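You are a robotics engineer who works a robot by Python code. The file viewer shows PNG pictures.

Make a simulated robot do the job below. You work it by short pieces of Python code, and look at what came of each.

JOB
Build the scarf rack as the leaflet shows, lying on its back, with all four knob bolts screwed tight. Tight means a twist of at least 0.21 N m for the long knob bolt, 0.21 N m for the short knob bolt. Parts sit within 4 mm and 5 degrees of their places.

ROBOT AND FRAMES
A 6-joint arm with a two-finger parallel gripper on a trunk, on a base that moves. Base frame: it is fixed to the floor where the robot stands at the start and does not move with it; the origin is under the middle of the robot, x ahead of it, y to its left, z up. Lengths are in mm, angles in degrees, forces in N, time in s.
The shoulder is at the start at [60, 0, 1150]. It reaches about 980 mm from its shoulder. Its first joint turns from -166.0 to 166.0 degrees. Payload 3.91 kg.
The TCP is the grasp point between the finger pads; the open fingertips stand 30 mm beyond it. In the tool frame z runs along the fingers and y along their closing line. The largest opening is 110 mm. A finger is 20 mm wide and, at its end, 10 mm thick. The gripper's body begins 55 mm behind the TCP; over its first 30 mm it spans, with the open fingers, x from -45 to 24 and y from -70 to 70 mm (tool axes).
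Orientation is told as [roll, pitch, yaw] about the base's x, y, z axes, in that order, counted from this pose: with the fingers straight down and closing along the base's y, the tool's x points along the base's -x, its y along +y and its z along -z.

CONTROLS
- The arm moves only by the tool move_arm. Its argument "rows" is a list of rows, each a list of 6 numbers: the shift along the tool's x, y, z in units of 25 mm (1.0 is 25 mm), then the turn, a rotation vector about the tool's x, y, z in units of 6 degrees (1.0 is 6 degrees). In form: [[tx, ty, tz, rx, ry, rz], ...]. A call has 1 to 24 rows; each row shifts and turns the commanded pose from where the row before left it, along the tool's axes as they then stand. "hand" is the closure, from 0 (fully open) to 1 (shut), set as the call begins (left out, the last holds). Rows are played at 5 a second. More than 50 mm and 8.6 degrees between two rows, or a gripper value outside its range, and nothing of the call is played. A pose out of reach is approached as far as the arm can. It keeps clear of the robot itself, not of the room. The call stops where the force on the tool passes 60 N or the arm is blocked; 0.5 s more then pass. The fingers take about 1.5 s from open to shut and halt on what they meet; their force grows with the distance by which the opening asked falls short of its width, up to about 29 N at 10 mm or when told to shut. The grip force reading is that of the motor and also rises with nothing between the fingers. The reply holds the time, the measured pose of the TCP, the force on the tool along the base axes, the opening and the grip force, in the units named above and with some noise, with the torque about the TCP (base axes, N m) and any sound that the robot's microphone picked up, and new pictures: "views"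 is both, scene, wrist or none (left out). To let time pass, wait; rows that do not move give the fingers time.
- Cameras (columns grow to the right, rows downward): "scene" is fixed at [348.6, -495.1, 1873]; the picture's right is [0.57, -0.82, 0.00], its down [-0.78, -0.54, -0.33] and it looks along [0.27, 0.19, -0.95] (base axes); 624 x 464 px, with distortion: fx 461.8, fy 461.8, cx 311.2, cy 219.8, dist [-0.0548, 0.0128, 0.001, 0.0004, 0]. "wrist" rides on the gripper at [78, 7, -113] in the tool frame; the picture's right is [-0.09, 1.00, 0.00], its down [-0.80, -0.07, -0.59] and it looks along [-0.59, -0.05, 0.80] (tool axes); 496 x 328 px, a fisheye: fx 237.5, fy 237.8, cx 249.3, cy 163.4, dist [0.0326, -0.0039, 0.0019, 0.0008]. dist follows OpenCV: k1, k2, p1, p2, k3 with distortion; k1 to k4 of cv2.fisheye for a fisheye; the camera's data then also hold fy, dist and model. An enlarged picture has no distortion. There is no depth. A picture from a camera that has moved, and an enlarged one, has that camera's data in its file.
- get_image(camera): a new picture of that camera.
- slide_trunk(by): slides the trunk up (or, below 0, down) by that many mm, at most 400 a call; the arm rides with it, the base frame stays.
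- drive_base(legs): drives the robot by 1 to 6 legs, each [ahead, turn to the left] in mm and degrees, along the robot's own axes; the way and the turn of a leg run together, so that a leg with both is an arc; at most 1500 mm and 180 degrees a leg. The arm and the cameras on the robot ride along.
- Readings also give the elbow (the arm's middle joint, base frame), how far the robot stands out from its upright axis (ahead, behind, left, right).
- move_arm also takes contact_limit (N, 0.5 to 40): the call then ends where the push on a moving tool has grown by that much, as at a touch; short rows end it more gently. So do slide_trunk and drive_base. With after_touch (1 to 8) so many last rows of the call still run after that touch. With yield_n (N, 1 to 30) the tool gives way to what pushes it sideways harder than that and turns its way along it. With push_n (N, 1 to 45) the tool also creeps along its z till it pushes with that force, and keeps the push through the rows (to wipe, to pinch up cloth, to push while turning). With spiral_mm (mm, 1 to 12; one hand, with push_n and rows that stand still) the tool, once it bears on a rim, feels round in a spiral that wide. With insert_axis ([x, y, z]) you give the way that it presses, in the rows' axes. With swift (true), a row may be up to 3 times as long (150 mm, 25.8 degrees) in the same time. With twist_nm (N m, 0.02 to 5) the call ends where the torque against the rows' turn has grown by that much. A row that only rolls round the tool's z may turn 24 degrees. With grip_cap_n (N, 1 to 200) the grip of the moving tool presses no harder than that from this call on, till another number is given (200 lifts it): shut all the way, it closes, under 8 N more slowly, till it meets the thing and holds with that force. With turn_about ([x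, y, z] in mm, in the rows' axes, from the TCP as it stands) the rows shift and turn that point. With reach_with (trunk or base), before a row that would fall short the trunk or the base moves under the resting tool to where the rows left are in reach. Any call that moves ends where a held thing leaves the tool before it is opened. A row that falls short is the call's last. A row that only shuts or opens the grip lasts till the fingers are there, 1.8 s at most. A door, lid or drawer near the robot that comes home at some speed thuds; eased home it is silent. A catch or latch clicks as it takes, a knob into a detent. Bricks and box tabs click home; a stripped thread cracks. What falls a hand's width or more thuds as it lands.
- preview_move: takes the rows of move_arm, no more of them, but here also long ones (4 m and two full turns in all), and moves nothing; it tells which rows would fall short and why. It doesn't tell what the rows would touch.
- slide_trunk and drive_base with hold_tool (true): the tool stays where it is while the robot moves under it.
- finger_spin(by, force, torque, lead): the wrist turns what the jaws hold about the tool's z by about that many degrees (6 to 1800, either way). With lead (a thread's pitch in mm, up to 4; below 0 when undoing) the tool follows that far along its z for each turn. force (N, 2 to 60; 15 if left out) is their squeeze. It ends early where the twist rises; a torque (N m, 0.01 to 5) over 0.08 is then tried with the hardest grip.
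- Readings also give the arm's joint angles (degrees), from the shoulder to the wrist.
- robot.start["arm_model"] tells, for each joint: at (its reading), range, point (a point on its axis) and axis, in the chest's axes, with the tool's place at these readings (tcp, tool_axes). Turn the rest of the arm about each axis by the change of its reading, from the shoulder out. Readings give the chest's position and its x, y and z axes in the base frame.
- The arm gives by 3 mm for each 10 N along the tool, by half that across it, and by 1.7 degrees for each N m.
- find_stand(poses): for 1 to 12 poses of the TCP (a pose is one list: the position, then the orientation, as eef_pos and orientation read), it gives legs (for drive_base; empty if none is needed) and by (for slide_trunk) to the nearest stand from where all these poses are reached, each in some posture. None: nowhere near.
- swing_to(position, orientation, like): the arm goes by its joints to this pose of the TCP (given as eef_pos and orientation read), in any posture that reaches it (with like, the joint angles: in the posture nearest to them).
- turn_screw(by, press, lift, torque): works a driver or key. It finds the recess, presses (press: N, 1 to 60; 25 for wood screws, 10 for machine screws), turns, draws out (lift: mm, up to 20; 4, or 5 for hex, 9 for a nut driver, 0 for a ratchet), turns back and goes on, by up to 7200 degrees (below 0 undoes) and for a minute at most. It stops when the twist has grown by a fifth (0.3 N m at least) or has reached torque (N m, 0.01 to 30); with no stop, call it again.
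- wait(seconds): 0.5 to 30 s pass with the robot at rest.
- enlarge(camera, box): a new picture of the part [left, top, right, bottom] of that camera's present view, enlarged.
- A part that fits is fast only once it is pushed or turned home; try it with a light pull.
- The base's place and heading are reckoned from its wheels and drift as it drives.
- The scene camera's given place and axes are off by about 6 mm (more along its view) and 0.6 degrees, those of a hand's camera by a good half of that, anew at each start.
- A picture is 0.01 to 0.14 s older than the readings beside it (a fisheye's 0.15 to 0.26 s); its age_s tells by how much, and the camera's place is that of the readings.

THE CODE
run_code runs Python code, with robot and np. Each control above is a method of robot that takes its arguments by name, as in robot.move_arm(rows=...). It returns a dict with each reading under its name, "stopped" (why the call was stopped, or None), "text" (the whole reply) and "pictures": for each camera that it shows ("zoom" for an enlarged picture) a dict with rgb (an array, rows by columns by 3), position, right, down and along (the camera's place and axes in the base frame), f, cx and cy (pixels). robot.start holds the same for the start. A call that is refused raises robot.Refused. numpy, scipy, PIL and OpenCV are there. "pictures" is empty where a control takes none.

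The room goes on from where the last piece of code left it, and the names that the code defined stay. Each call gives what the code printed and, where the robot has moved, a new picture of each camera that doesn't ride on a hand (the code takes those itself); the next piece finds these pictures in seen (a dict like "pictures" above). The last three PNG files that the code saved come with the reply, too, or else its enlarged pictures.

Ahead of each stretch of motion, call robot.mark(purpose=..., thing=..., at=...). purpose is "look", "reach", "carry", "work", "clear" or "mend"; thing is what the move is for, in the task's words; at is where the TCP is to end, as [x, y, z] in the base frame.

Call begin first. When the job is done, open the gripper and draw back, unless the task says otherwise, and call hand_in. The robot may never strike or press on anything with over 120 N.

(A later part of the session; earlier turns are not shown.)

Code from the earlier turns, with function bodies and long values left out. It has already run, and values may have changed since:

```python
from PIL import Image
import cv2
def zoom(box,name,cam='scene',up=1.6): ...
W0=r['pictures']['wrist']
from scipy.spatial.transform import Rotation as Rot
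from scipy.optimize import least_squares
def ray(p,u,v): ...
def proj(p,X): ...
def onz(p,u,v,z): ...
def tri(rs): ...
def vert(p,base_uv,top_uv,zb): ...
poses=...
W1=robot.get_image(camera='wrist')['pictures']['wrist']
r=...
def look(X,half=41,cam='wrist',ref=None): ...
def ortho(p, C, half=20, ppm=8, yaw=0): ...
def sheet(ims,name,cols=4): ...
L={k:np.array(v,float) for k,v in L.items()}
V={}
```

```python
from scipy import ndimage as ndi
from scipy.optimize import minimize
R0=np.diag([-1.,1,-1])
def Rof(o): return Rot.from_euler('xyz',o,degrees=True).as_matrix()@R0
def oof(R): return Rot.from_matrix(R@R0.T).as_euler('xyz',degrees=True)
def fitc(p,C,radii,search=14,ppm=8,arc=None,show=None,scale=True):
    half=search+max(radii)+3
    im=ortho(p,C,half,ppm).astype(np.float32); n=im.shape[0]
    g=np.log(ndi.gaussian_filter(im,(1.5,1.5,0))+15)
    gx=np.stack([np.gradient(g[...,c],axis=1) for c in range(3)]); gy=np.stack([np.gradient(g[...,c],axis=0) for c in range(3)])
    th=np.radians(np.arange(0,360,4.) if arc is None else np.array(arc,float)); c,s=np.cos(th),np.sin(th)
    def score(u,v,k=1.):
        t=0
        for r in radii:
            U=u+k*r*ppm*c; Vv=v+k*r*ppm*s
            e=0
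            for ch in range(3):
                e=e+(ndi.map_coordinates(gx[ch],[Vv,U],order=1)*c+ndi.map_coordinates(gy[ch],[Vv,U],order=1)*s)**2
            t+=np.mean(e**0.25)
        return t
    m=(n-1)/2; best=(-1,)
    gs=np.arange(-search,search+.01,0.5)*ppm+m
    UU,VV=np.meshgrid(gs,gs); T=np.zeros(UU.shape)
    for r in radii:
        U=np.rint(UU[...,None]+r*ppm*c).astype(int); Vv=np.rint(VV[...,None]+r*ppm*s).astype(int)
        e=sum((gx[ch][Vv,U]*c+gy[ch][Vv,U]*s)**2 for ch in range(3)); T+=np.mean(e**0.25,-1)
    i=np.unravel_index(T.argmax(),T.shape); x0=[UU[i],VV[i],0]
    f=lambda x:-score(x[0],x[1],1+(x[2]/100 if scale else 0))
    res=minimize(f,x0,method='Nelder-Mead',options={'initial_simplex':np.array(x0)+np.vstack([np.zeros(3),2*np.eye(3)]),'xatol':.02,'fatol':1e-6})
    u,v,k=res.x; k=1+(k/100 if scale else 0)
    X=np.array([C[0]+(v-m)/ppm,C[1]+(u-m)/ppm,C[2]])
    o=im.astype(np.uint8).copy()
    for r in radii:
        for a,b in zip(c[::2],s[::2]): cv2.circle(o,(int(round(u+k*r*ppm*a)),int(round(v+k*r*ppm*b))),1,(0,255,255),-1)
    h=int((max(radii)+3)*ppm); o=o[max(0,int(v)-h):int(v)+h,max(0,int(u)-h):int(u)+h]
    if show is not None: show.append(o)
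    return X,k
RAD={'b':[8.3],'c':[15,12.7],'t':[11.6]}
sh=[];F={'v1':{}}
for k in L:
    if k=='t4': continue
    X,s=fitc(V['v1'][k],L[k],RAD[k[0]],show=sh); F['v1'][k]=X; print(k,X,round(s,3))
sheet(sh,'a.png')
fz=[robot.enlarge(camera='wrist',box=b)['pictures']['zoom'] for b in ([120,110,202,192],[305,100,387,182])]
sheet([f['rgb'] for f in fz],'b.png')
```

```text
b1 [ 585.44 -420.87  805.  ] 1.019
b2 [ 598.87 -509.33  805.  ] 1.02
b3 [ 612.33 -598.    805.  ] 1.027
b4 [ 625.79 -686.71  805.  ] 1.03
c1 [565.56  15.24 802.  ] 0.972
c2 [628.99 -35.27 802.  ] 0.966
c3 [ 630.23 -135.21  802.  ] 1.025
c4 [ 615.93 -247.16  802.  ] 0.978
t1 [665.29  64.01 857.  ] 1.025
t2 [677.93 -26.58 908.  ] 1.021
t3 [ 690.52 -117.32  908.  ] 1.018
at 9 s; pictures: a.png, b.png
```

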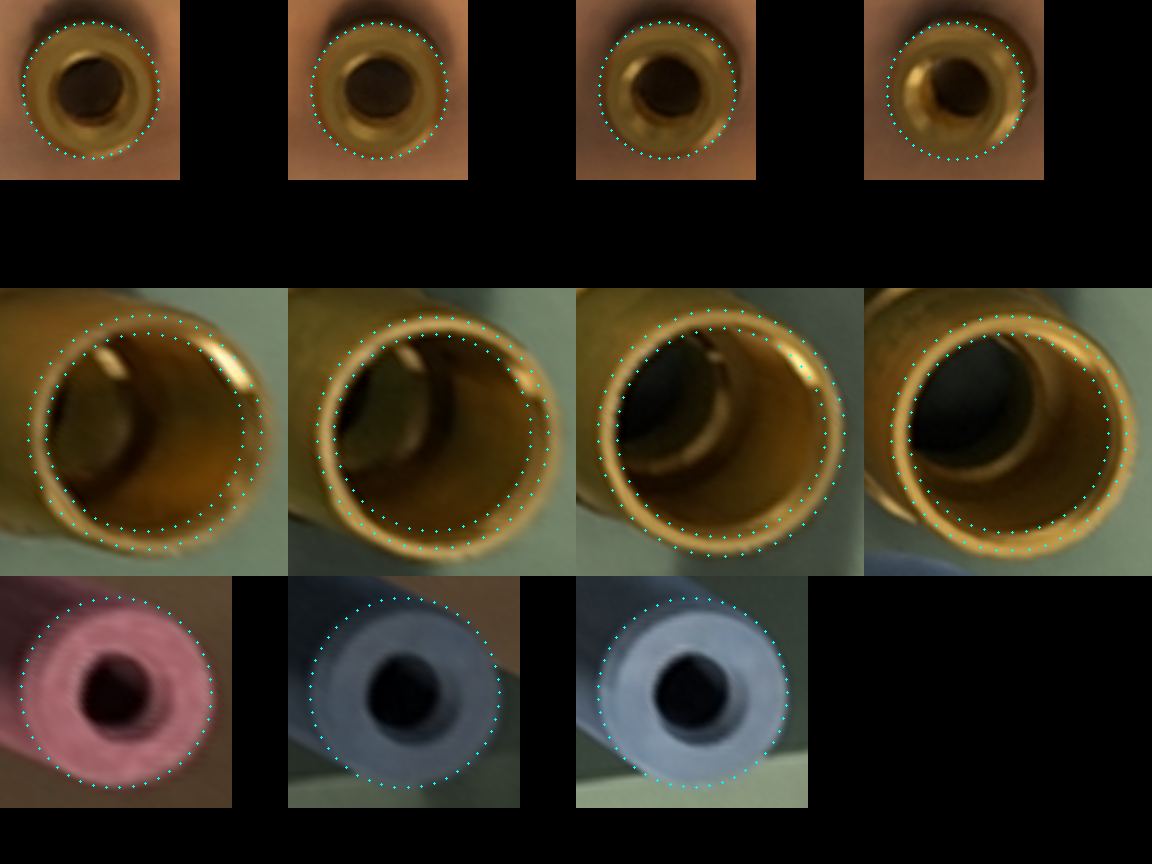

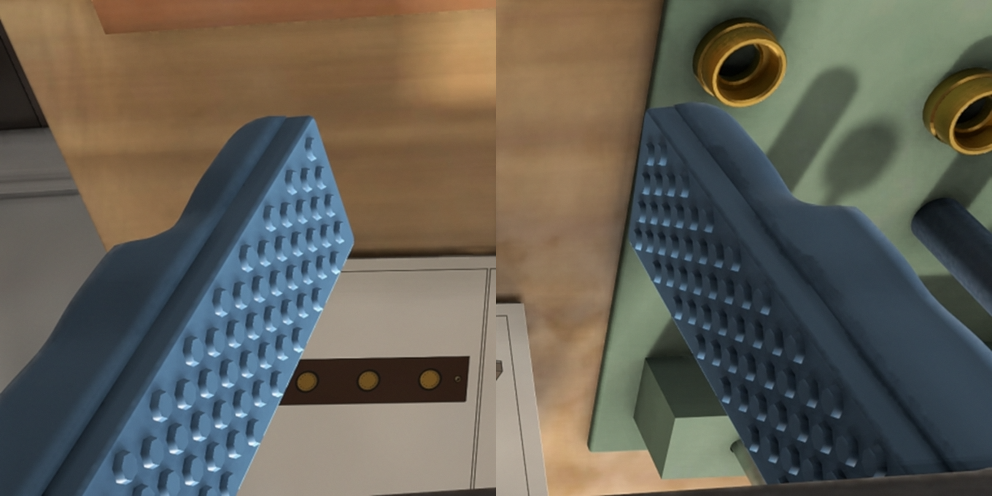

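```python
def camR(p): return np.stack([p['right'],p['down'],p['along']],1)
r1=dict(eef_pos=[521.8,-482.6,1166.0],orientation=[0,-0.2,9.6])
for rr,p in [(robot.start,W0),(r1,W1)]:
    R=Rof(rr['orientation']); print(R.T@(p['position']-np.array(rr['eef_pos']))); print((R.T@camR(p)).T.round(4).tolist())
R=Rof(r1['orientation']); P=np.array(r1['eef_pos'])
for f,uv,y in [(fz[0],(314.5,116.5),-55),(fz[0],(353.5,243),-55),(fz[1],(151,110),55),(fz[1],(135.5,243),55)]:
    o,d=ray(f,*uv); o=R.T@(o-P); d=R.T@d
    print(o+d*(30-o[2])/d[2], o+d*(y-o[1])/d[1])
print(r['text'])
```

```text
[  80.91    5.4  -111.74]
[[-0.0882, 0.9961, 0.0008], [-0.802, -0.0706, -0.593], [-0.5907, -0.053, 0.8051]]
[  79.98    8.12 -112.98]
[[-0.0875, 0.9962, 0.0], [-0.8018, -0.0705, -0.5934], [-0.5911, -0.052, 0.8049]]
[ 12.52 -53.5   30.  ] [ 10.88 -55.    33.49]
[ -7.04 -53.83  30.  ] [ -8.68 -55.    32.69]
[12.72 58.47 30.  ] [17.36 55.   20.15]
[-7.25 58.89 30.  ] [-0.57 55.   19.06]
taken
at 9 s; pictures: none, as the robot has not moved
```

```python
CAM_T=np.array([78.,7,-113]); 
u_,_,vt_=np.linalg.svd(R0.T@camR(W0)); CAM_R=u_@vt_
def toolpose(p):
    u_,_,vt_=np.linalg.svd(camR(p)@CAM_R.T); R=u_@vt_
    return np.array(p['position'])-R@CAM_T,R
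ST={}
def sync():
    p=robot.get_image(camera='wrist')['pictures']['wrist']; ST['pic']=p; ST['P'],ST['R']=toolpose(p); return ST['P'],oof(ST['R'])
def path_rows(P0,R0_,wps,step=35.,rstep=7.,blend=25.,ease=True):
    # wps: list of (P, orientation or None); corners are rounded
    pts=[np.array(P0,float)]+[np.array(w[0],float) for w in wps]
    Rs=[R0_]
    for w in wps: Rs.append(Rs[-1] if w[1] is None else Rof(w[1]))
    dense=[];
    seg=[max(np.linalg.norm(pts[i+1]-pts[i]),1e-6) for i in range(len(wps))]
    ang=[np.degrees(Rot.from_matrix(Rs[i].T@Rs[i+1]).magnitude()) for i in range(len(wps))]
    cost=[max(s/step,a/rstep,1e-3) for s,a in zip(seg,ang)]; cum=np.r_[0,np.cumsum(cost)]
    def at(t):
        i=min(np.searchsorted(cum,t,side='right')-1,len(wps)-1); f=(t-cum[i])/cost[i]
        P=pts[i]+(pts[i+1]-pts[i])*f
        for j in (i,i+1):
            if 0<j<len(wps):
                b=min(blend,seg[j-1]/2,seg[j]/2); d=-(1-f)*seg[i] if j==i+1 else f*seg[i]
                if abs(d)<b:
                    A=pts[j]+(pts[j-1]-pts[j])/seg[j-1]*b; B=pts[j]+(pts[j+1]-pts[j])/seg[j]*b; s=(d+b)/(2*b)
                    P=(1-s)**2*A+2*s*(1-s)*pts[j]+s*s*B
        R=Rs[i]@Rot.from_rotvec(Rot.from_matrix(Rs[i].T@Rs[i+1]).as_rotvec()*f).as_matrix()
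        return P,R
    T=cum[-1]
    if ease:
        n=int(np.ceil(T+1.2)); w=np.ones(n)
        if n>2: w[0]=0.5; w[-1]=0.3
        if n>4: w[-2]=0.8
    else:
        n=int(np.ceil(T-1e-6)); w=np.ones(max(n,1))
    ts=np.cumsum(w)/w.sum()*T
    rows=[];P,R=pts[0],Rs[0]
    for t in ts:
        Pn,Rn=at(min(t,T))
        rows.append([*(R.T@(Pn-P)/25),*(np.degrees(Rot.from_matrix(R.T@Rn).as_rotvec())/6)]); P,R=Pn,Rn
    return [[float(x) for x in r] for r in rows],P,R
def brief(r):
    print({k:r.get(k) for k in ['stopped','clock','eef_pos','orientation','contact_force','wrist_torque','grip_width','gripper_force']})
    extra=[l for l in r['text'].split('\n') if l.split(':')[0] not in ('clock','eef_pos','orientation','contact_force','wrist_torque','grip_width','gripper_force','joint angles','elbow','trunk travel left (down, up)','robot x, y, heading','stands out','chest position','chest axes')]
    if extra: print('   ',extra)
def go(wps,step=35.,rstep=7.,blend=25.,ease=True,still=0,frm='cmd',**kw):
    P0,Rr=(ST['cP'],ST['cR']) if frm=='cmd' else (ST['P'],ST['R'])
    rows,P,R=path_rows(P0,Rr,wps,step,rstep,blend,ease)
    rows+=[[0.]*6]*still
    r=robot.move_arm(rows=rows,**kw); ST['r']=r
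    ST['cP'],ST['cR']=P,R
    brief(r); a,b=sync(); print('  cam-pose',a,b,'err',a-P,'rows',len(rows))
    if r['stopped']: ST['cP'],ST['cR']=ST['P'].copy(),ST['R'].copy()
    return r
print(sync()); ST['cP'],ST['cR']=ST['P'].copy(),ST['R'].copy()
YAW=9.0
robot.mark(purpose='reach',thing='collar',at=[616,-247,814])
r=go([([605,-275,985],[0,0,YAW]),([616,-247,890],None)],blend=60,hand=0.5,still=1)
Image.fromarray(ST['pic']['rgb']).resize((992,656),Image.LANCZOS).save('a.png')
```

```text
(array([ 519.51, -481.71, 1165.87]), array([ 0.04, -0.13,  9.64]))
{'stopped': None, 'clock': 11.6, 'eef_pos': [615.8, -246.6, 891.5], 'orientation': [-0.1, -0.2, 9.1], 'contact_force': [0.2, -0.2, 0.5], 'wrist_torque': [-0.01, -0.03, -0.01], 'grip_width': 54.3, 'gripper_force': 0.1}
    ["joints allow a turn about the tool's z of: [180.0, -160.0]"]
  cam-pose [ 614.53 -247.34  891.2 ] [-0.01 -0.15  8.96] err [-1.47 -0.34  1.2 ] rows 14
at 12 s; pictures: scene, a.png
```

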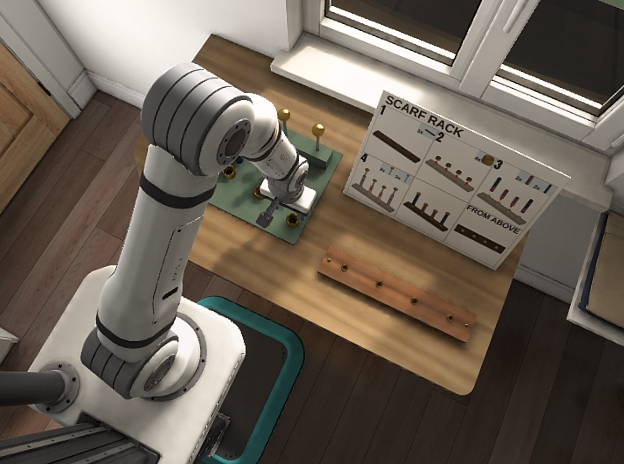

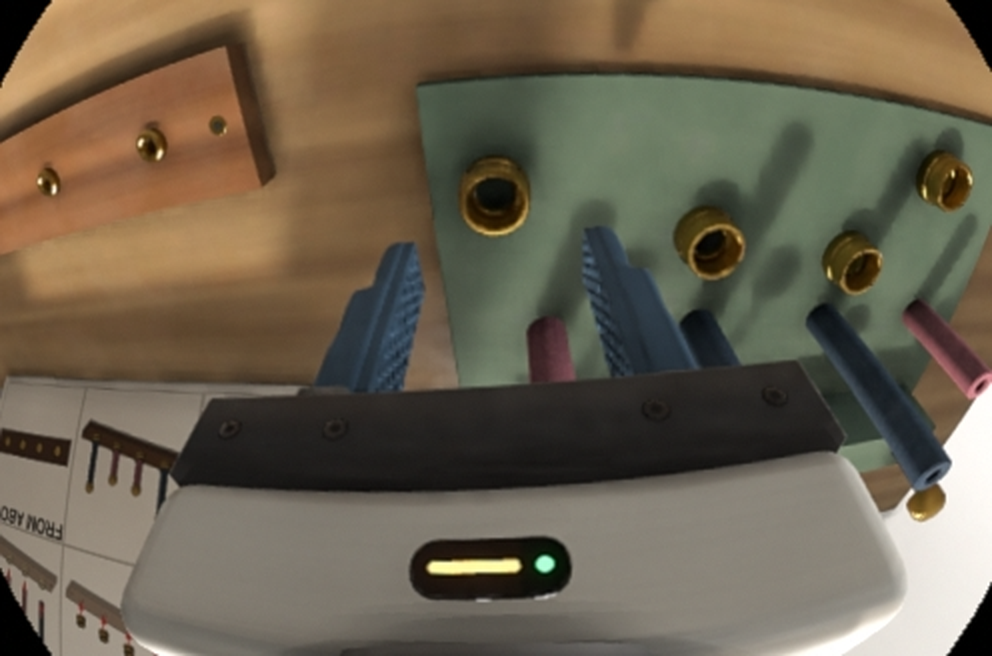

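```python
L.update({k:v.copy() for k,v in F['v1'].items()})
ks=['b1','b2','c1','c2','c3','c4','t1','t2']
V['v2']={k:look(L[k],ref=ST['pic']) for k in ks}
RAD={'b':[8.4],'c':[15.5,13.1],'t':[11.0]}
sh=[];F['v2']={}
for k in ks:
    X,s=fitc(V['v2'][k],L[k],RAD[k[0]],show=sh,search=10); F['v2'][k]=X; print(k,X,round(s,3))
sheet(sh,'a.png')
sheet([V['v2'][k]['rgb'] for k in ['b1','c4','c3','t2']],'b.png',2)
fz2=[robot.enlarge(camera='wrist',box=b)['pictures']['zoom'] for b in ([160,110,242,192],[270,100,352,182])]
sheet([f['rgb'] for f in fz2],'c.png')
```

```text
b1 [ 585.77 -420.75  805.  ] 1.011
b2 [ 598.95 -509.37  805.  ] 0.995
c1 [565.76  19.32 802.  ] 0.974
c2 [631.6  -31.96 802.  ] 1.019
c3 [ 631.61 -134.98  802.  ] 1.005
c4 [ 617.12 -249.03  802.  ] 0.99
t1 [656.17  74.86 857.  ] 0.99
t2 [683.83 -16.32 908.  ] 0.973
at 12 s; pictures: a.png, b.png, c.png
```

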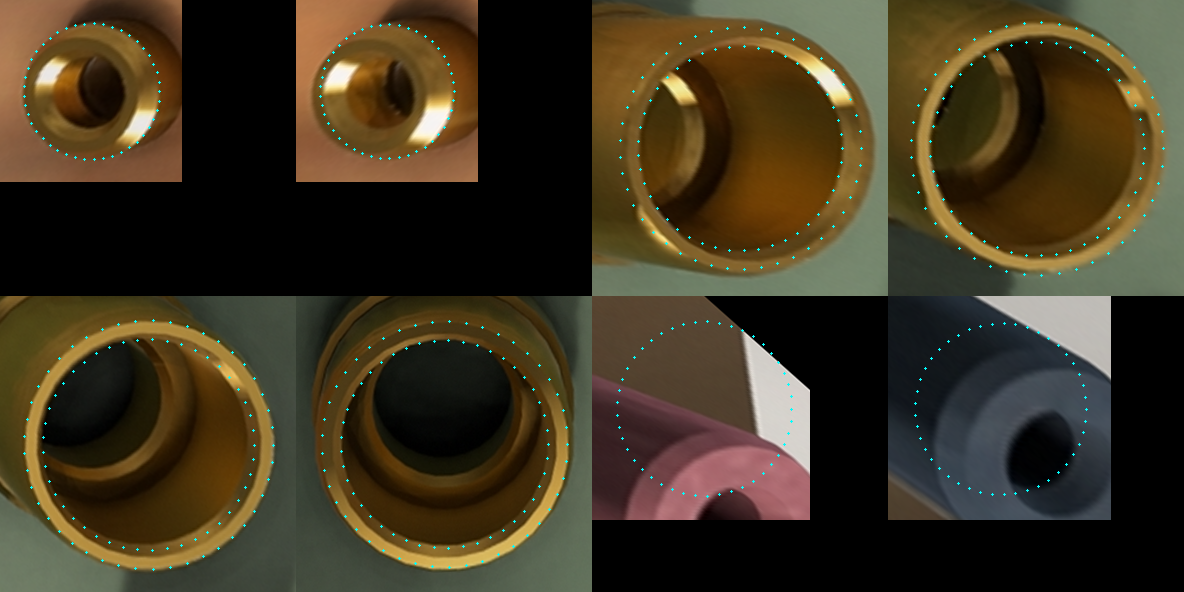

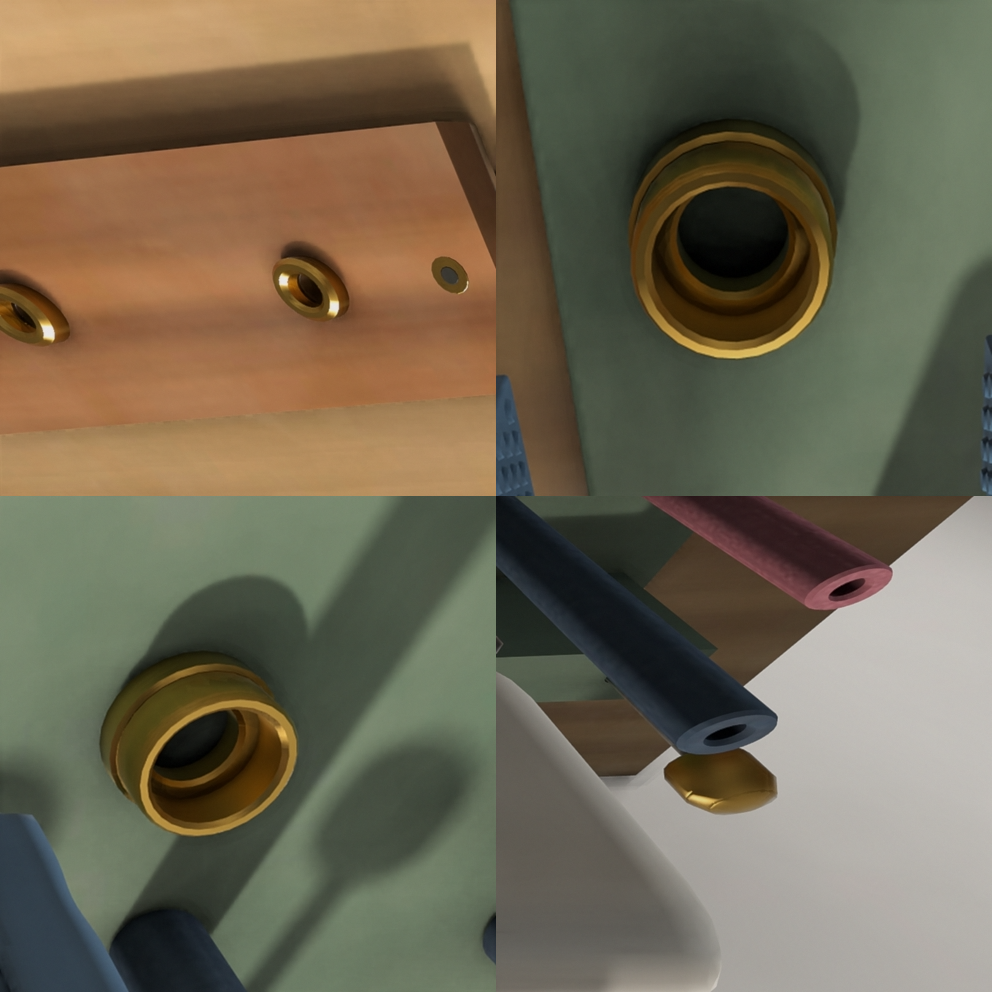

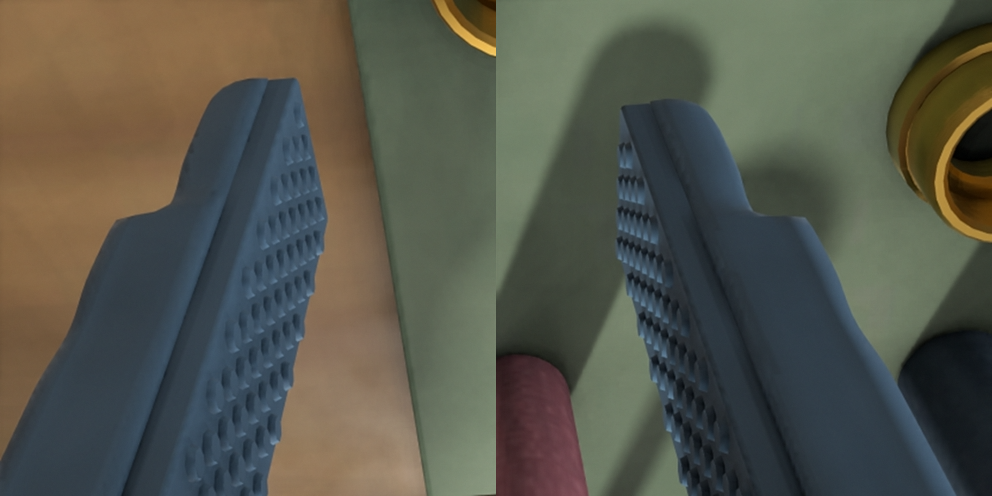

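```python
def big(p,name,k=2,grid=True):
    im=cv2.resize(p['rgb'],None,fx=k,fy=k,interpolation=cv2.INTER_CUBIC); Image.fromarray(im).save(name)
def circ(C,r,n=72):
    t=np.linspace(0,2*np.pi,n,endpoint=False); return np.array(C)+np.stack([r*np.cos(t),r*np.sin(t),0*t],1)
def overlay(p,circles,k=2,crop=None):
    im=cv2.resize(p['rgb'],None,fx=k,fy=k,interpolation=cv2.INTER_CUBIC)
    for C,r in circles:
        for u,v in proj(p,circ(C,r,48)): cv2.circle(im,(int(round((u+.5)*k-.5)),int(round((v+.5)*k-.5))),1,(0,255,255),-1)
    if crop:
        u,v=(proj(p,np.mean([c[0] for c in circles],0))[0]*k).astype(int); im=im[max(0,v-crop):v+crop,max(0,u-crop):u+crop]
    return im
def silh(p,C,kind):
    a=cv2.GaussianBlur(p['rgb'].astype(np.float32),(0,0),0.8)
    R_,G,B=a[...,0],a[...,1],a[...,2]
    m=((R_+G)/2-B)/(R_+G+B+20)   # yellowness
    return m
sheet([np.clip(silh(V[v][k],0,0)*600,0,255).astype(np.uint8)[...,None].repeat(3,2) for v,k in [('v2','c4'),('v2','c3'),('v2','b1'),('v1','c4'),('v1','c3'),('v1','b1')]],'a.png',3)
big(V['v2']['c4'],'b.png'); 
im=cv2.resize(V['v2']['b1']['rgb'][200:380,220:400],None,fx=5,fy=5,interpolation=cv2.INTER_CUBIC); Image.fromarray(im).save('c.png')
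```

```text
at 12 s; pictures: a.png, b.png, c.png
```

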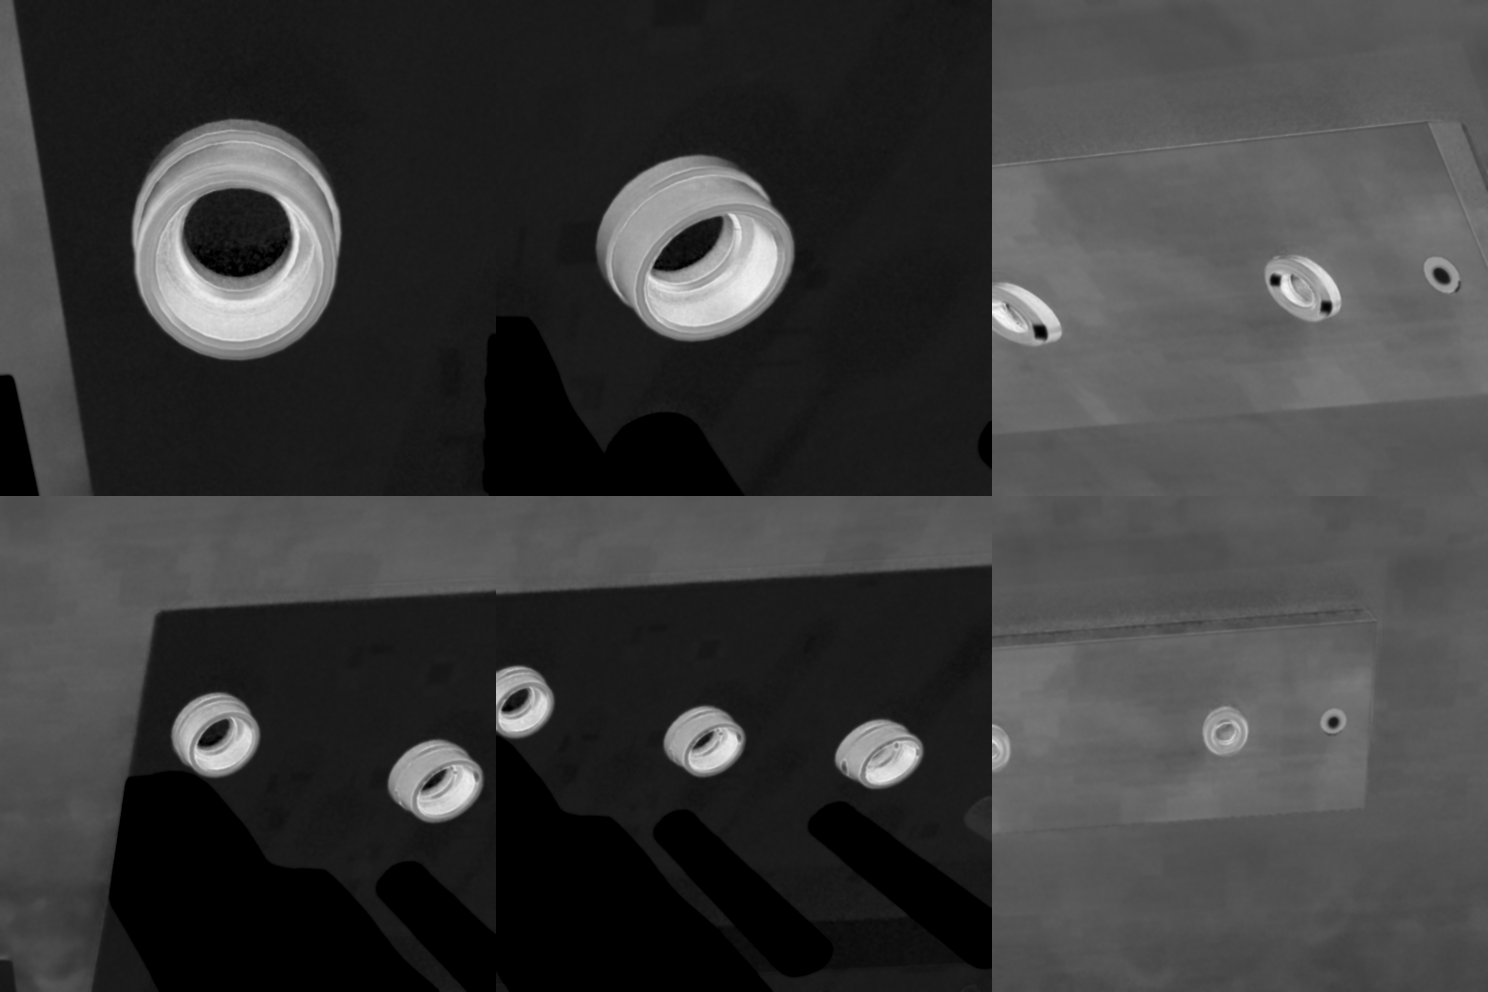

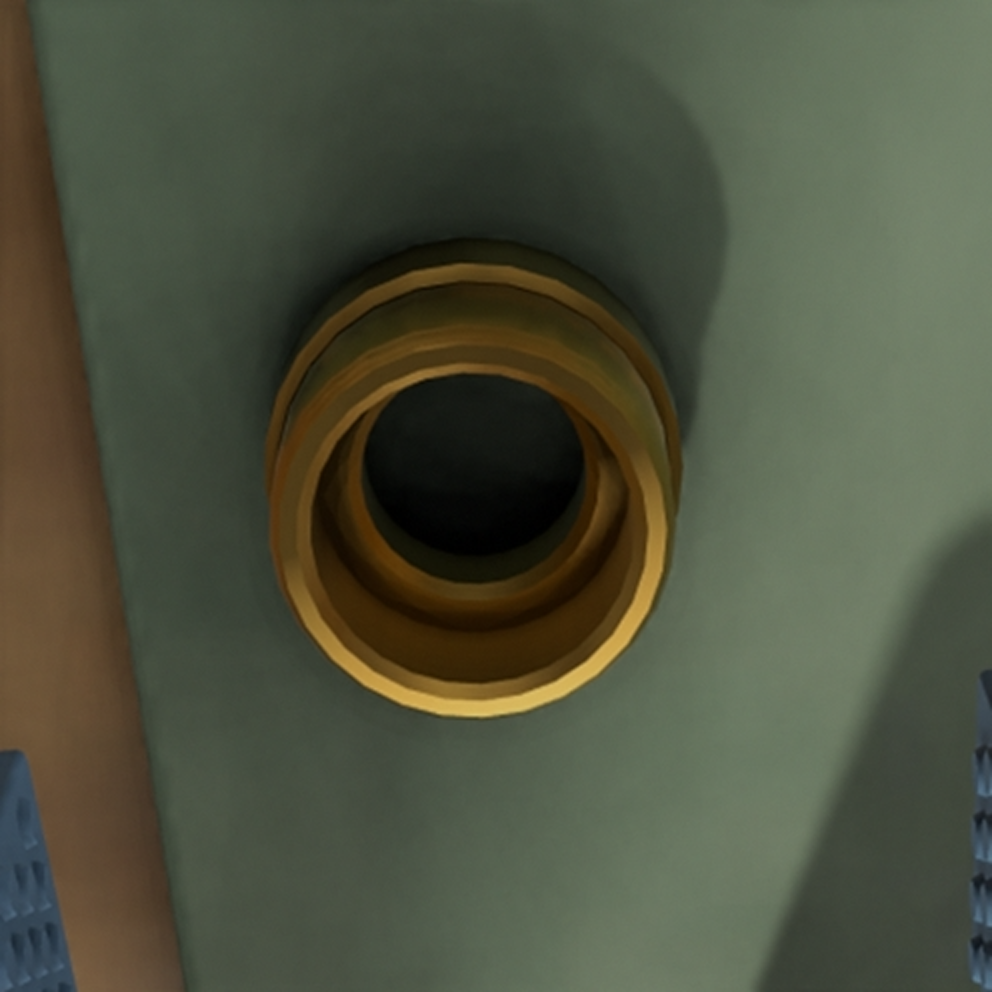

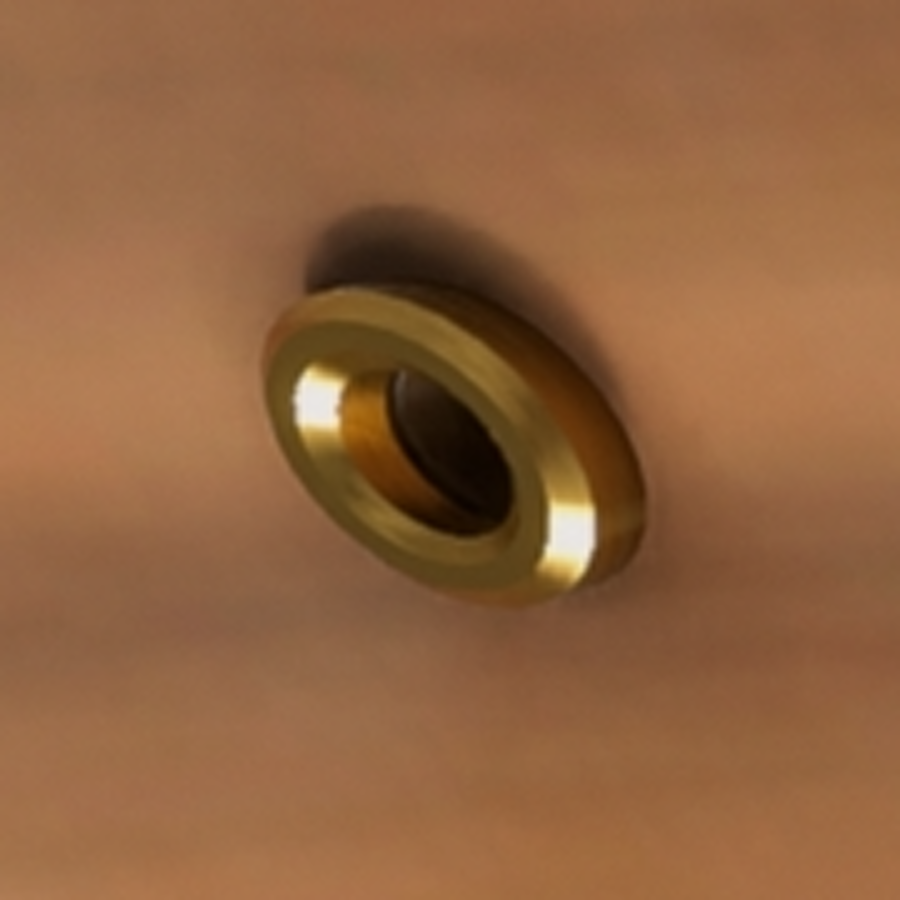

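```python
TH=np.radians(np.arange(0,360,7.5)); DIRS=np.stack([np.cos(TH),np.sin(TH)],1)
def chroma(p):
    a=cv2.GaussianBlur(p['rgb'].astype(np.float32),(0,0),0.7)+4; return a/a.sum(2,keepdims=True)
def mask_of(p,X,kind,thr=None):
    c=chroma(p); u,v=proj(p,X)[0]
    yel=(c[...,0]+c[...,1])/2-c[...,2]
    if kind=='c': m=yel>(thr or 0.14)
    elif kind=='b':
        yy,xx=np.mgrid[:c.shape[0],:c.shape[1]]; rr=np.ptp(proj(p,circ(X,9)),axis=0).max()
        ring=(np.hypot(xx-u,yy-v)<rr*1.3)&(np.hypot(xx-u,yy-v)>rr*0.9)
        f=c[...,1]-c[...,2]; bg=np.median(f[ring]); m=f>bg+(thr or 0.05)
    elif kind=='blue': m=(c[...,2]-c[...,1])>(thr or 0.015)
    elif kind=='pink': m=(c[...,0]-c[...,1]>0.06)&(c[...,2]-c[...,1]>(thr or -0.01))
    m=ndi.binary_opening(m,iterations=1); m=ndi.binary_fill_holes(ndi.binary_closing(m,iterations=2))
    lab,n=ndi.label(m)
    d,idx=ndi.distance_transform_edt(lab==0,return_indices=True)
    iu,iv=int(np.clip(u,0,m.shape[1]-1)),int(np.clip(v,0,m.shape[0]-1))
    sizes=ndi.sum(m,lab,range(n+1)); m2=m&(sizes[lab]>150)
    d,idx=ndi.distance_transform_edt(~m2,return_indices=True)
    return lab==lab[idx[0][iv,iu],idx[1][iv,iu]]
def supp(m):
    v,u=np.nonzero(m&~ndi.binary_erosion(m)); return (np.stack([u,v],1)@DIRS.T).max(0)+0.3
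def msupp(p,X,prof):
    pts=np.vstack([circ([X[0],X[1],X[2]+dz],r,60) for dz,r in prof]); return (proj(p,pts)@DIRS.T).max(0)
def corr(p,dr,dt=(0,0,0)):
    q=dict(p); Rc=camR(p); Rn=Rc@Rot.from_rotvec(np.radians(dr)).as_matrix()
    q['right'],q['down'],q['along']=Rn[:,0],Rn[:,1],Rn[:,2]; q['position']=np.array(p['position'])+Rc@CAM_R.T@np.array(dt,float); return q
OBS=[]; ims=[]
for v in V:
    for k in V[v]:
        if k[0] in 'bc':
            m=mask_of(V[v][k],L[k],k[0]); OBS.append((v,k,supp(m)))
            o=V[v][k]['rgb'].copy(); o[m&~ndi.binary_erosion(m)]=(0,255,255); u,w=proj(V[v][k],L[k])[0].astype(int)
            ims.append(o[max(0,w-130):w+130,max(0,u-130):u+130])
sheet(ims,'a.png',5)
names=['b1','b2','b3','b4','c1','c2','c3','c4']
def unpack(x):
    xy={k:x[2*i:2*i+2] for i,k in enumerate(names)}; zb,zc,Rb,hb,Rf,hf,Rt,H=x[16:24]
    prof={'b':[(0,Rb-1.3),(-1.3,Rb),(-hb,Rb)],'c':[(0,Rt-1),(-1,Rt),(-H+hf,Rf),(-H,Rf)]}
    return {k:np.r_[xy[k],zb if k[0]=='b' else zc] for k in names},prof,x[24:27]
def res(x):
    Xs,prof,dr=unpack(x); out=[]
    for v,k,s in OBS: out.append(msupp(corr(V[v][k],dr),Xs[k],prof[k[0]])-s)
    return np.r_[np.concatenate(out),dr/0.35*3]
x0=np.r_[np.concatenate([L[k][:2] for k in names]),805,802,8.5,5,17.5,6,15.5,20,0,0,0]
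sol=least_squares(res,x0,loss='soft_l1'); Xs,prof,dr=unpack(sol.x)
print(Xs,sol.x[16:],sep='\n'); rr=res(sol.x)[:-3].reshape(len(OBS),-1)
print([(o[0],o[1],round(float(np.sqrt((e**2).mean())),2)) for o,e in zip(OBS,rr)])
```

```text
{'b1': array([ 586.29, -419.62,  806.97]), 'b2': array([ 599.81, -508.13,  806.97]), 'b3': array([ 613.46, -596.7 ,  806.97]), 'b4': array([ 626.85, -685.22,  806.97]), 'c1': array([564.84,  10.93, 810.44]), 'c2': array([628.02, -39.07, 810.44]), 'c3': array([ 628.33, -138.79,  810.44]), 'c4': array([ 614.55, -248.74,  810.44])}
[806.97 810.44   8.26   5.99  16.62  10.44  15.43  20.55  -0.13   0.13   0.02]
[('v1', 'b1', 0.57), ('v1', 'b2', 0.61), ('v1', 'b3', 0.43), ('v1', 'b4', 0.53), ('v1', 'c1', 0.67), ('v1', 'c2', 0.58), ('v1', 'c3', 0.56), ('v1', 'c4', 0.48), ('v2', 'b1', 0.71), ('v2', 'b2', 0.93), ('v2', 'c1', 0.42), ('v2', 'c2', 0.46), ('v2', 'c3', 0.74), ('v2', 'c4', 0.78)]
at 12 s; pictures: a.png
```

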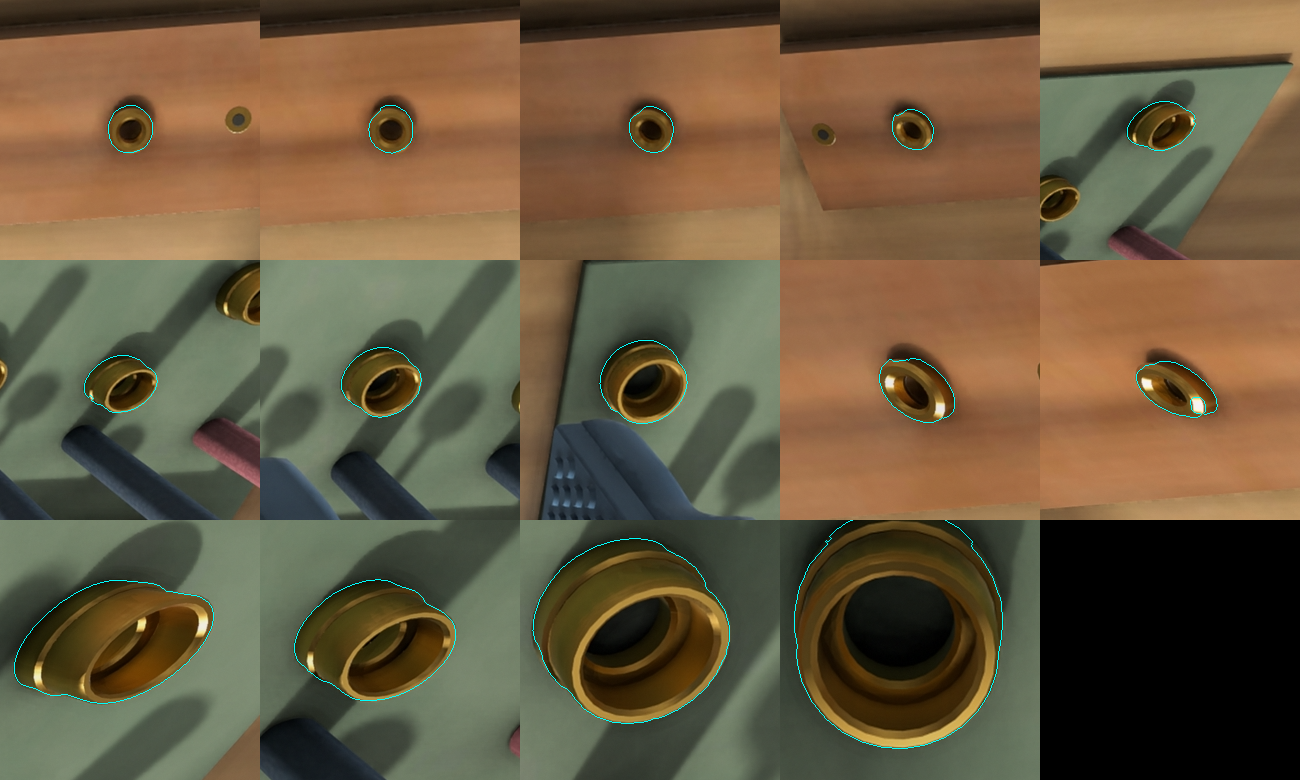

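```python
DR=dr.copy()
FO=[(fz[0],(314.5,116.5),10,-55.05),(fz[0],(353.5,243),-10,-55.05),(fz[1],(151,110),10,55.05),(fz[1],(135.5,243),-10,55.05),
(fz2[0],(298.5,79),10,-27.3),(fz2[0],(327.5,219),-10,-27.3),(fz2[1],(125,105),10,27.3),(fz2[1],(121,246),-10,27.3)]
def fres(x):
    out=[]
    for p,uv,a,b in FO:
        P,R=toolpose(p); X=P+R@np.array([a*x[4]/10,b+np.sign(b)*x[3],30]); out.append(proj(corr(p,DR,x[:3]),X)[0]-uv)
    return np.concatenate(out)
s=least_squares(fres,[0,0,0,0,10]); print(s.x,fres(s.x))
```

```text
[-1.05 -1.58  1.43  0.62  9.66] [-1.77 -0.86  0.65 -1.64  0.8   0.2  -2.08 -2.92 -0.06 -0.83  0.97  0.76  0.35  2.04  0.94  2.74]
at 12 s; pictures: none, as the robot has not moved
```

```python
DT=s.x[:3].copy()
def cc(p): return corr(p,DR,DT)
sh_=ST['R']@DT
for k in names: L[k]=Xs[k]+sh_
PROF={'b':prof['b'],'c':prof['c']}
print(L)
p=cc(V['v2']['c4']); C=L['c4']
for uv,r_ in [((236,118.5),16.6),((236,131),16.6),((236,140.5),15.4)]:
    o,d=ray(p,*uv); t=np.linspace(150,260,2000); X=o+t[:,None]*d; i=np.argmax(np.hypot(X[:,0]-C[0],X[:,1]-C[1])<r_); print(X[i])
def off(): return ST['P']-ST['cP']
robot.mark(purpose='reach',thing='collar',at=[C[0],C[1],827.5])
r=go([(np.r_[C[:2],827.5]-off(),[0,0.15,YAW])],step=25,still=1)
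big(look(C,ref=ST['pic'],half=55),'a.png')
```

```text
{'b1': array([ 587.58, -421.02,  805.55]), 'b2': array([ 601.1 , -509.53,  805.55]), 'b3': array([ 614.75, -598.1 ,  805.55]), 'b4': array([ 628.14, -686.62,  805.55]), 'c1': array([566.13,   9.53, 809.01]), 'c2': array([629.31, -40.47, 809.01]), 'c3': array([ 629.62, -140.19,  809.01]), 'c4': array([ 615.84, -250.14,  809.01]), 't1': array([665.29,  64.01, 857.  ]), 't2': array([677.93, -26.58, 908.  ]), 't3': array([ 690.52, -117.32,  908.  ]), 't4': array([ 710., -208.,  857.])}
[ 599.28 -251.22  788.27]
[ 599.29 -251.18  794.76]
[ 600.48 -251.1   795.57]
{'stopped': None, 'clock': 13.0, 'eef_pos': [620.4, -248.2, 827.2], 'orientation': [-0.1, -0.1, 8.9], 'contact_force': [-0.1, -0.8, -0.3], 'wrist_torque': [-0.03, -0.01, 0.03], 'grip_width': 54.3, 'gripper_force': 0.0}
    ["joints allow a turn about the tool's z of: [180.0, -160.0]"]
  cam-pose [ 619.13 -250.41  825.93] [-0.08 -0.09  9.02] err [ 1.82 -0.6  -0.36] rows 5
at 13 s; pictures: scene, a.png
```

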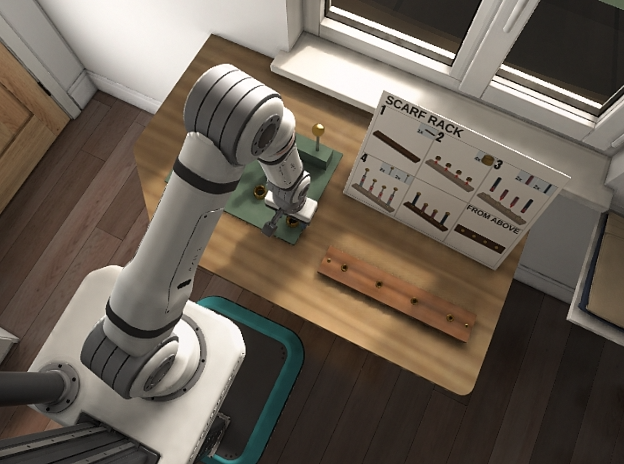

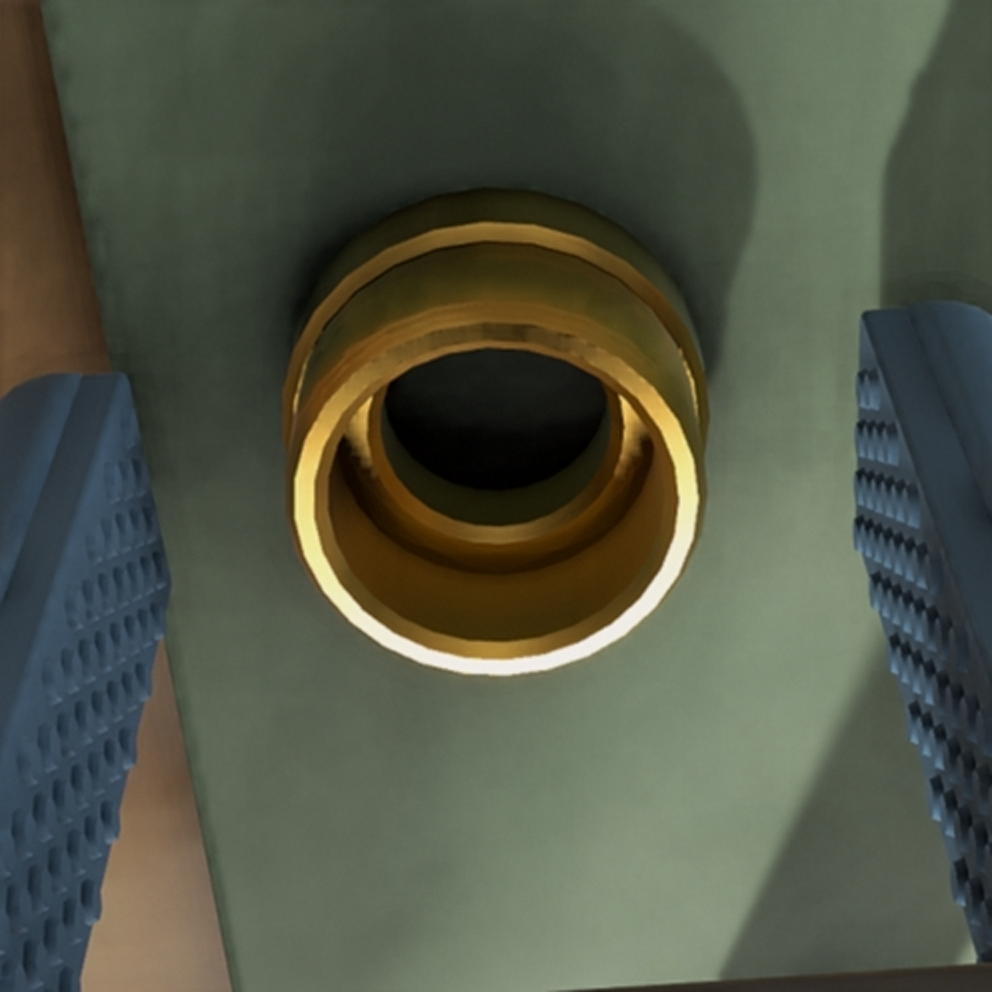

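```python
def locate(p,X,kind,prof=None,freez=False,show=None,thr=None,use=None):
    q=cc(p); m=mask_of(q,X,kind,thr); s_=supp(m); prof=prof or PROF[kind]
    w=np.ones(len(TH),bool) if use is None else use
    f=lambda x:(msupp(q,[x[0],x[1],x[2] if freez else X[2]],prof)-s_)[w]
    so=least_squares(f,np.array(X,float)[:3 if freez else 2],loss='soft_l1')
    Y=np.r_[so.x[:2],so.x[2] if freez else X[2]]
    if show is not None:
        o=overlay(q,[([Y[0],Y[1],Y[2]+dz],r) for dz,r in prof],1); o[m&~ndi.binary_erosion(m)]=(255,0,0); show.append(o)
    return Y,round(float(np.sqrt((f(so.x)**2).mean())),2)
p=look(L['c4'],ref=ST['pic'],half=50)
print(locate(p,L['c4'],'c'),locate(p,L['c4'],'c',freez=True))
V['v3']={k:look(L[k],ref=ST['pic'],half=50) for k in ['c4','c3','b1','c2']}
for k in ['c3','b1','c2']: print(k,L[k],locate(V['v3'][k],L[k],k[0]))
r=robot.wait(seconds=0.5); brief(r); print(sync())
p=look(L['c4'],ref=ST['pic'],half=50)
print(locate(p,L['c4'],'c'),locate(p,L['c4'],'c',freez=True))
```

```text
(array([ 616.67, -251.27,  809.01]), 6.46) (array([ 619.2 , -251.24,  802.61]), 2.76)
c3 [ 629.62 -140.19  809.01] (array([ 630.25, -142.82,  809.01]), 1.22)
b1 [ 587.58 -421.02  805.55] (array([ 588.94, -420.56,  805.55]), 0.91)
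c2 [629.31 -40.47 809.01] (array([629.92, -44.48, 809.01]), 1.53)
{'stopped': None, 'clock': 13.5, 'eef_pos': [620.3, -248.2, 827.3], 'orientation': [-0.1, -0.1, 8.9], 'contact_force': [1.7, -0.5, -0.1], 'wrist_torque': [0.0, -0.02, 0.01], 'grip_width': 54.3, 'gripper_force': 0.0}
    ['mean force: [-0.35, 0.41, 0.07]']
(array([ 619.14, -250.43,  826.04]), array([-0.08, -0.09,  9.01]))
(array([ 616.71, -250.9 ,  809.01]), 6.44) (array([ 619.17, -250.83,  802.76]), 2.73)
at 14 s; pictures: scene, 065_zoom.png, 066_zoom.png, 069_zoom.png
```

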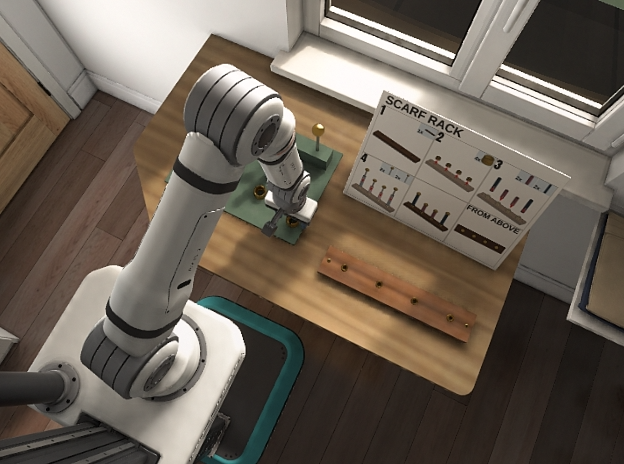

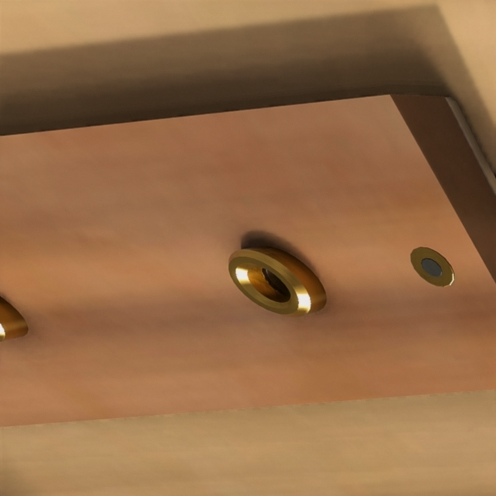

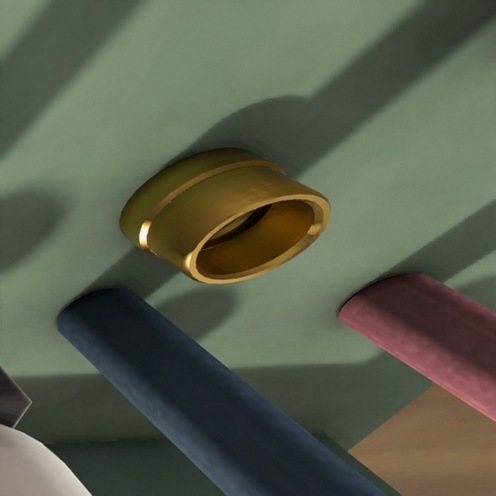

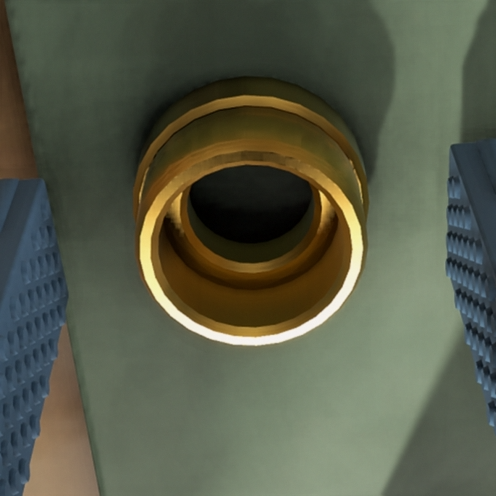

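```python
_mask_old=mask_of
def mask_of(p,X,kind,thr=None):
    c=chroma(p); u,v=proj(p,X)[0]; a=p['rgb'].astype(float)
    yel=(c[...,0]+c[...,1])/2-c[...,2]; hi=(a[...,0]>215)&(a[...,1]>200)
    if kind=='c': m=(yel>(thr or 0.14))|hi
    elif kind=='b':
        yy,xx=np.mgrid[:c.shape[0],:c.shape[1]]; rr=np.ptp(proj(p,circ(X,9)),axis=0).max()
        ring=(np.hypot(xx-u,yy-v)<rr*1.1)&(np.hypot(xx-u,yy-v)>rr*0.85)
        f=c[...,1]-c[...,2]; bg=np.median(f[ring]); m=(f>bg+(thr or 0.05))|hi
    elif kind=='blue': m=(c[...,2]-c[...,1])>(thr or 0.015)
    elif kind=='pink': m=(c[...,0]-c[...,1]>0.06)&(c[...,2]-c[...,1]>(thr or -0.01))
    m=ndi.binary_fill_holes(ndi.binary_closing(m,iterations=2)); m=ndi.binary_opening(m,iterations=2)
    lab,n=ndi.label(m)
    iu,iv=int(np.clip(u,0,m.shape[1]-1)),int(np.clip(v,0,m.shape[0]-1))
    sizes=ndi.sum(m,lab,range(n+1)); m2=m&(sizes[lab]>150)
    d,idx=ndi.distance_transform_edt(~m2,return_indices=True)
    return lab==lab[idx[0][iv,iu],idx[1][iv,iu]]
OBS=[(v,k,supp(mask_of(cc(V[v][k]),L[k],k[0]))) for v in V for k in V[v] if k[0] in 'bc']
EEF={'v1':([521.8,-482.6,1166.0],[0,-0.2,9.6]),'v2':([615.8,-246.6,891.5],[-0.1,-0.2,9.1]),'v3':([620.4,-248.2,827.2],[-0.1,-0.1,8.9])}
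def repose(p,P,R,dr,dt):
    q=dict(p); Rn=R@CAM_R@Rot.from_rotvec(np.radians(dr)).as_matrix()
    q['right'],q['down'],q['along']=Rn[:,0],Rn[:,1],Rn[:,2]; q['position']=np.array(P)+R@(CAM_T+dt); return q
for mode in ['cam','eef','eefpos']:
    def res(x):
        Xs,prof,dr=unpack(x); out=[]
        for v,k,s_ in OBS:
            p=V[v][k]; P,R=toolpose(p)
            if mode!='cam': P=np.array(EEF[v][0])
            if mode=='eef': R=Rof(EEF[v][1])
            out.append(msupp(repose(p,P,R,dr,DT),Xs[k],prof[k[0]])-s_)
        return np.r_[np.concatenate(out),dr/0.35*3]
    so=least_squares(res,sol.x,loss='soft_l1'); X2,pr2,dr2=unpack(so.x)
    rr=res(so.x)[:-3].reshape(len(OBS),-1)
    print(mode,so.cost,so.x[16:],X2['c4'],X2['b1'],X2['b4']); print([(o[0],o[1],round(float(np.sqrt((e**2).mean())),2)) for o,e in zip(OBS,rr)])
```

```text
cam 624.7258343200348 [808.19 804.85   8.28   6.1   16.91  11.54  15.94  20.47  -1.38   0.38  -1.64] [ 622.64 -250.59  804.85] [ 596.68 -422.44  808.19] [ 645.85 -689.07  808.19]
[('v1', 'b1', 0.84), ('v1', 'b2', 2.13), ('v1', 'b3', 0.45), ('v1', 'b4', 0.51), ('v1', 'c1', 1.78), ('v1', 'c2', 0.89), ('v1', 'c3', 0.72), ('v1', 'c4', 2.6), ('v2', 'b1', 1.15), ('v2', 'b2', 1.68), ('v2', 'c1', 1.29), ('v2', 'c2', 2.32), ('v2', 'c3', 1.55), ('v2', 'c4', 1.14), ('v3', 'c4', 1.53), ('v3', 'c3', 1.45), ('v3', 'b1', 2.44), ('v3', 'c2', 1.54)]
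eef 401.7104474859321 [807.4  809.02   8.3    5.87  16.69   9.56  15.53  20.29  -1.19   0.82  -1.51] [ 621.66 -247.78  809.02] [ 597.85 -419.83  807.4 ] [ 646.65 -685.83  807.4 ]
[('v1', 'b1', 0.47), ('v1', 'b2', 1.0), ('v1', 'b3', 0.46), ('v1', 'b4', 0.49), ('v1', 'c1', 0.47), ('v1', 'c2', 0.36), ('v1', 'c3', 0.49), ('v1', 'c4', 0.49), ('v2', 'b1', 1.24), ('v2', 'b2', 1.44), ('v2', 'c1', 0.73), ('v2', 'c2', 1.52), ('v2', 'c3', 1.27), ('v2', 'c4', 2.08), ('v3', 'c4', 1.55), ('v3', 'c3', 1.04), ('v3', 'b1', 2.3), ('v3', 'c2', 1.42)]
eefpos 372.0635252020696 [807.16 809.02   8.26   6.16  16.66  10.79  15.52  20.44  -1.14   0.72  -1.33] [ 621.43 -247.92  809.02] [ 597.09 -419.86  807.16] [ 645.08 -685.95  807.16]
[('v1', 'b1', 0.52), ('v1', 'b2', 1.5), ('v1', 'b3', 0.45), ('v1', 'b4', 0.49), ('v1', 'c1', 0.59), ('v1', 'c2', 0.43), ('v1', 'c3', 0.55), ('v1', 'c4', 0.47), ('v2', 'b1', 2.18), ('v2', 'b2', 1.22), ('v2', 'c1', 0.63), ('v2', 'c2', 0.74), ('v2', 'c3', 1.02), ('v2', 'c4', 1.83), ('v3', 'c4', 1.45), ('v3', 'c3', 0.76), ('v3', 'b1', 2.19), ('v3', 'c2', 0.96)]
at 14 s; pictures: none, as the robot has not moved
```

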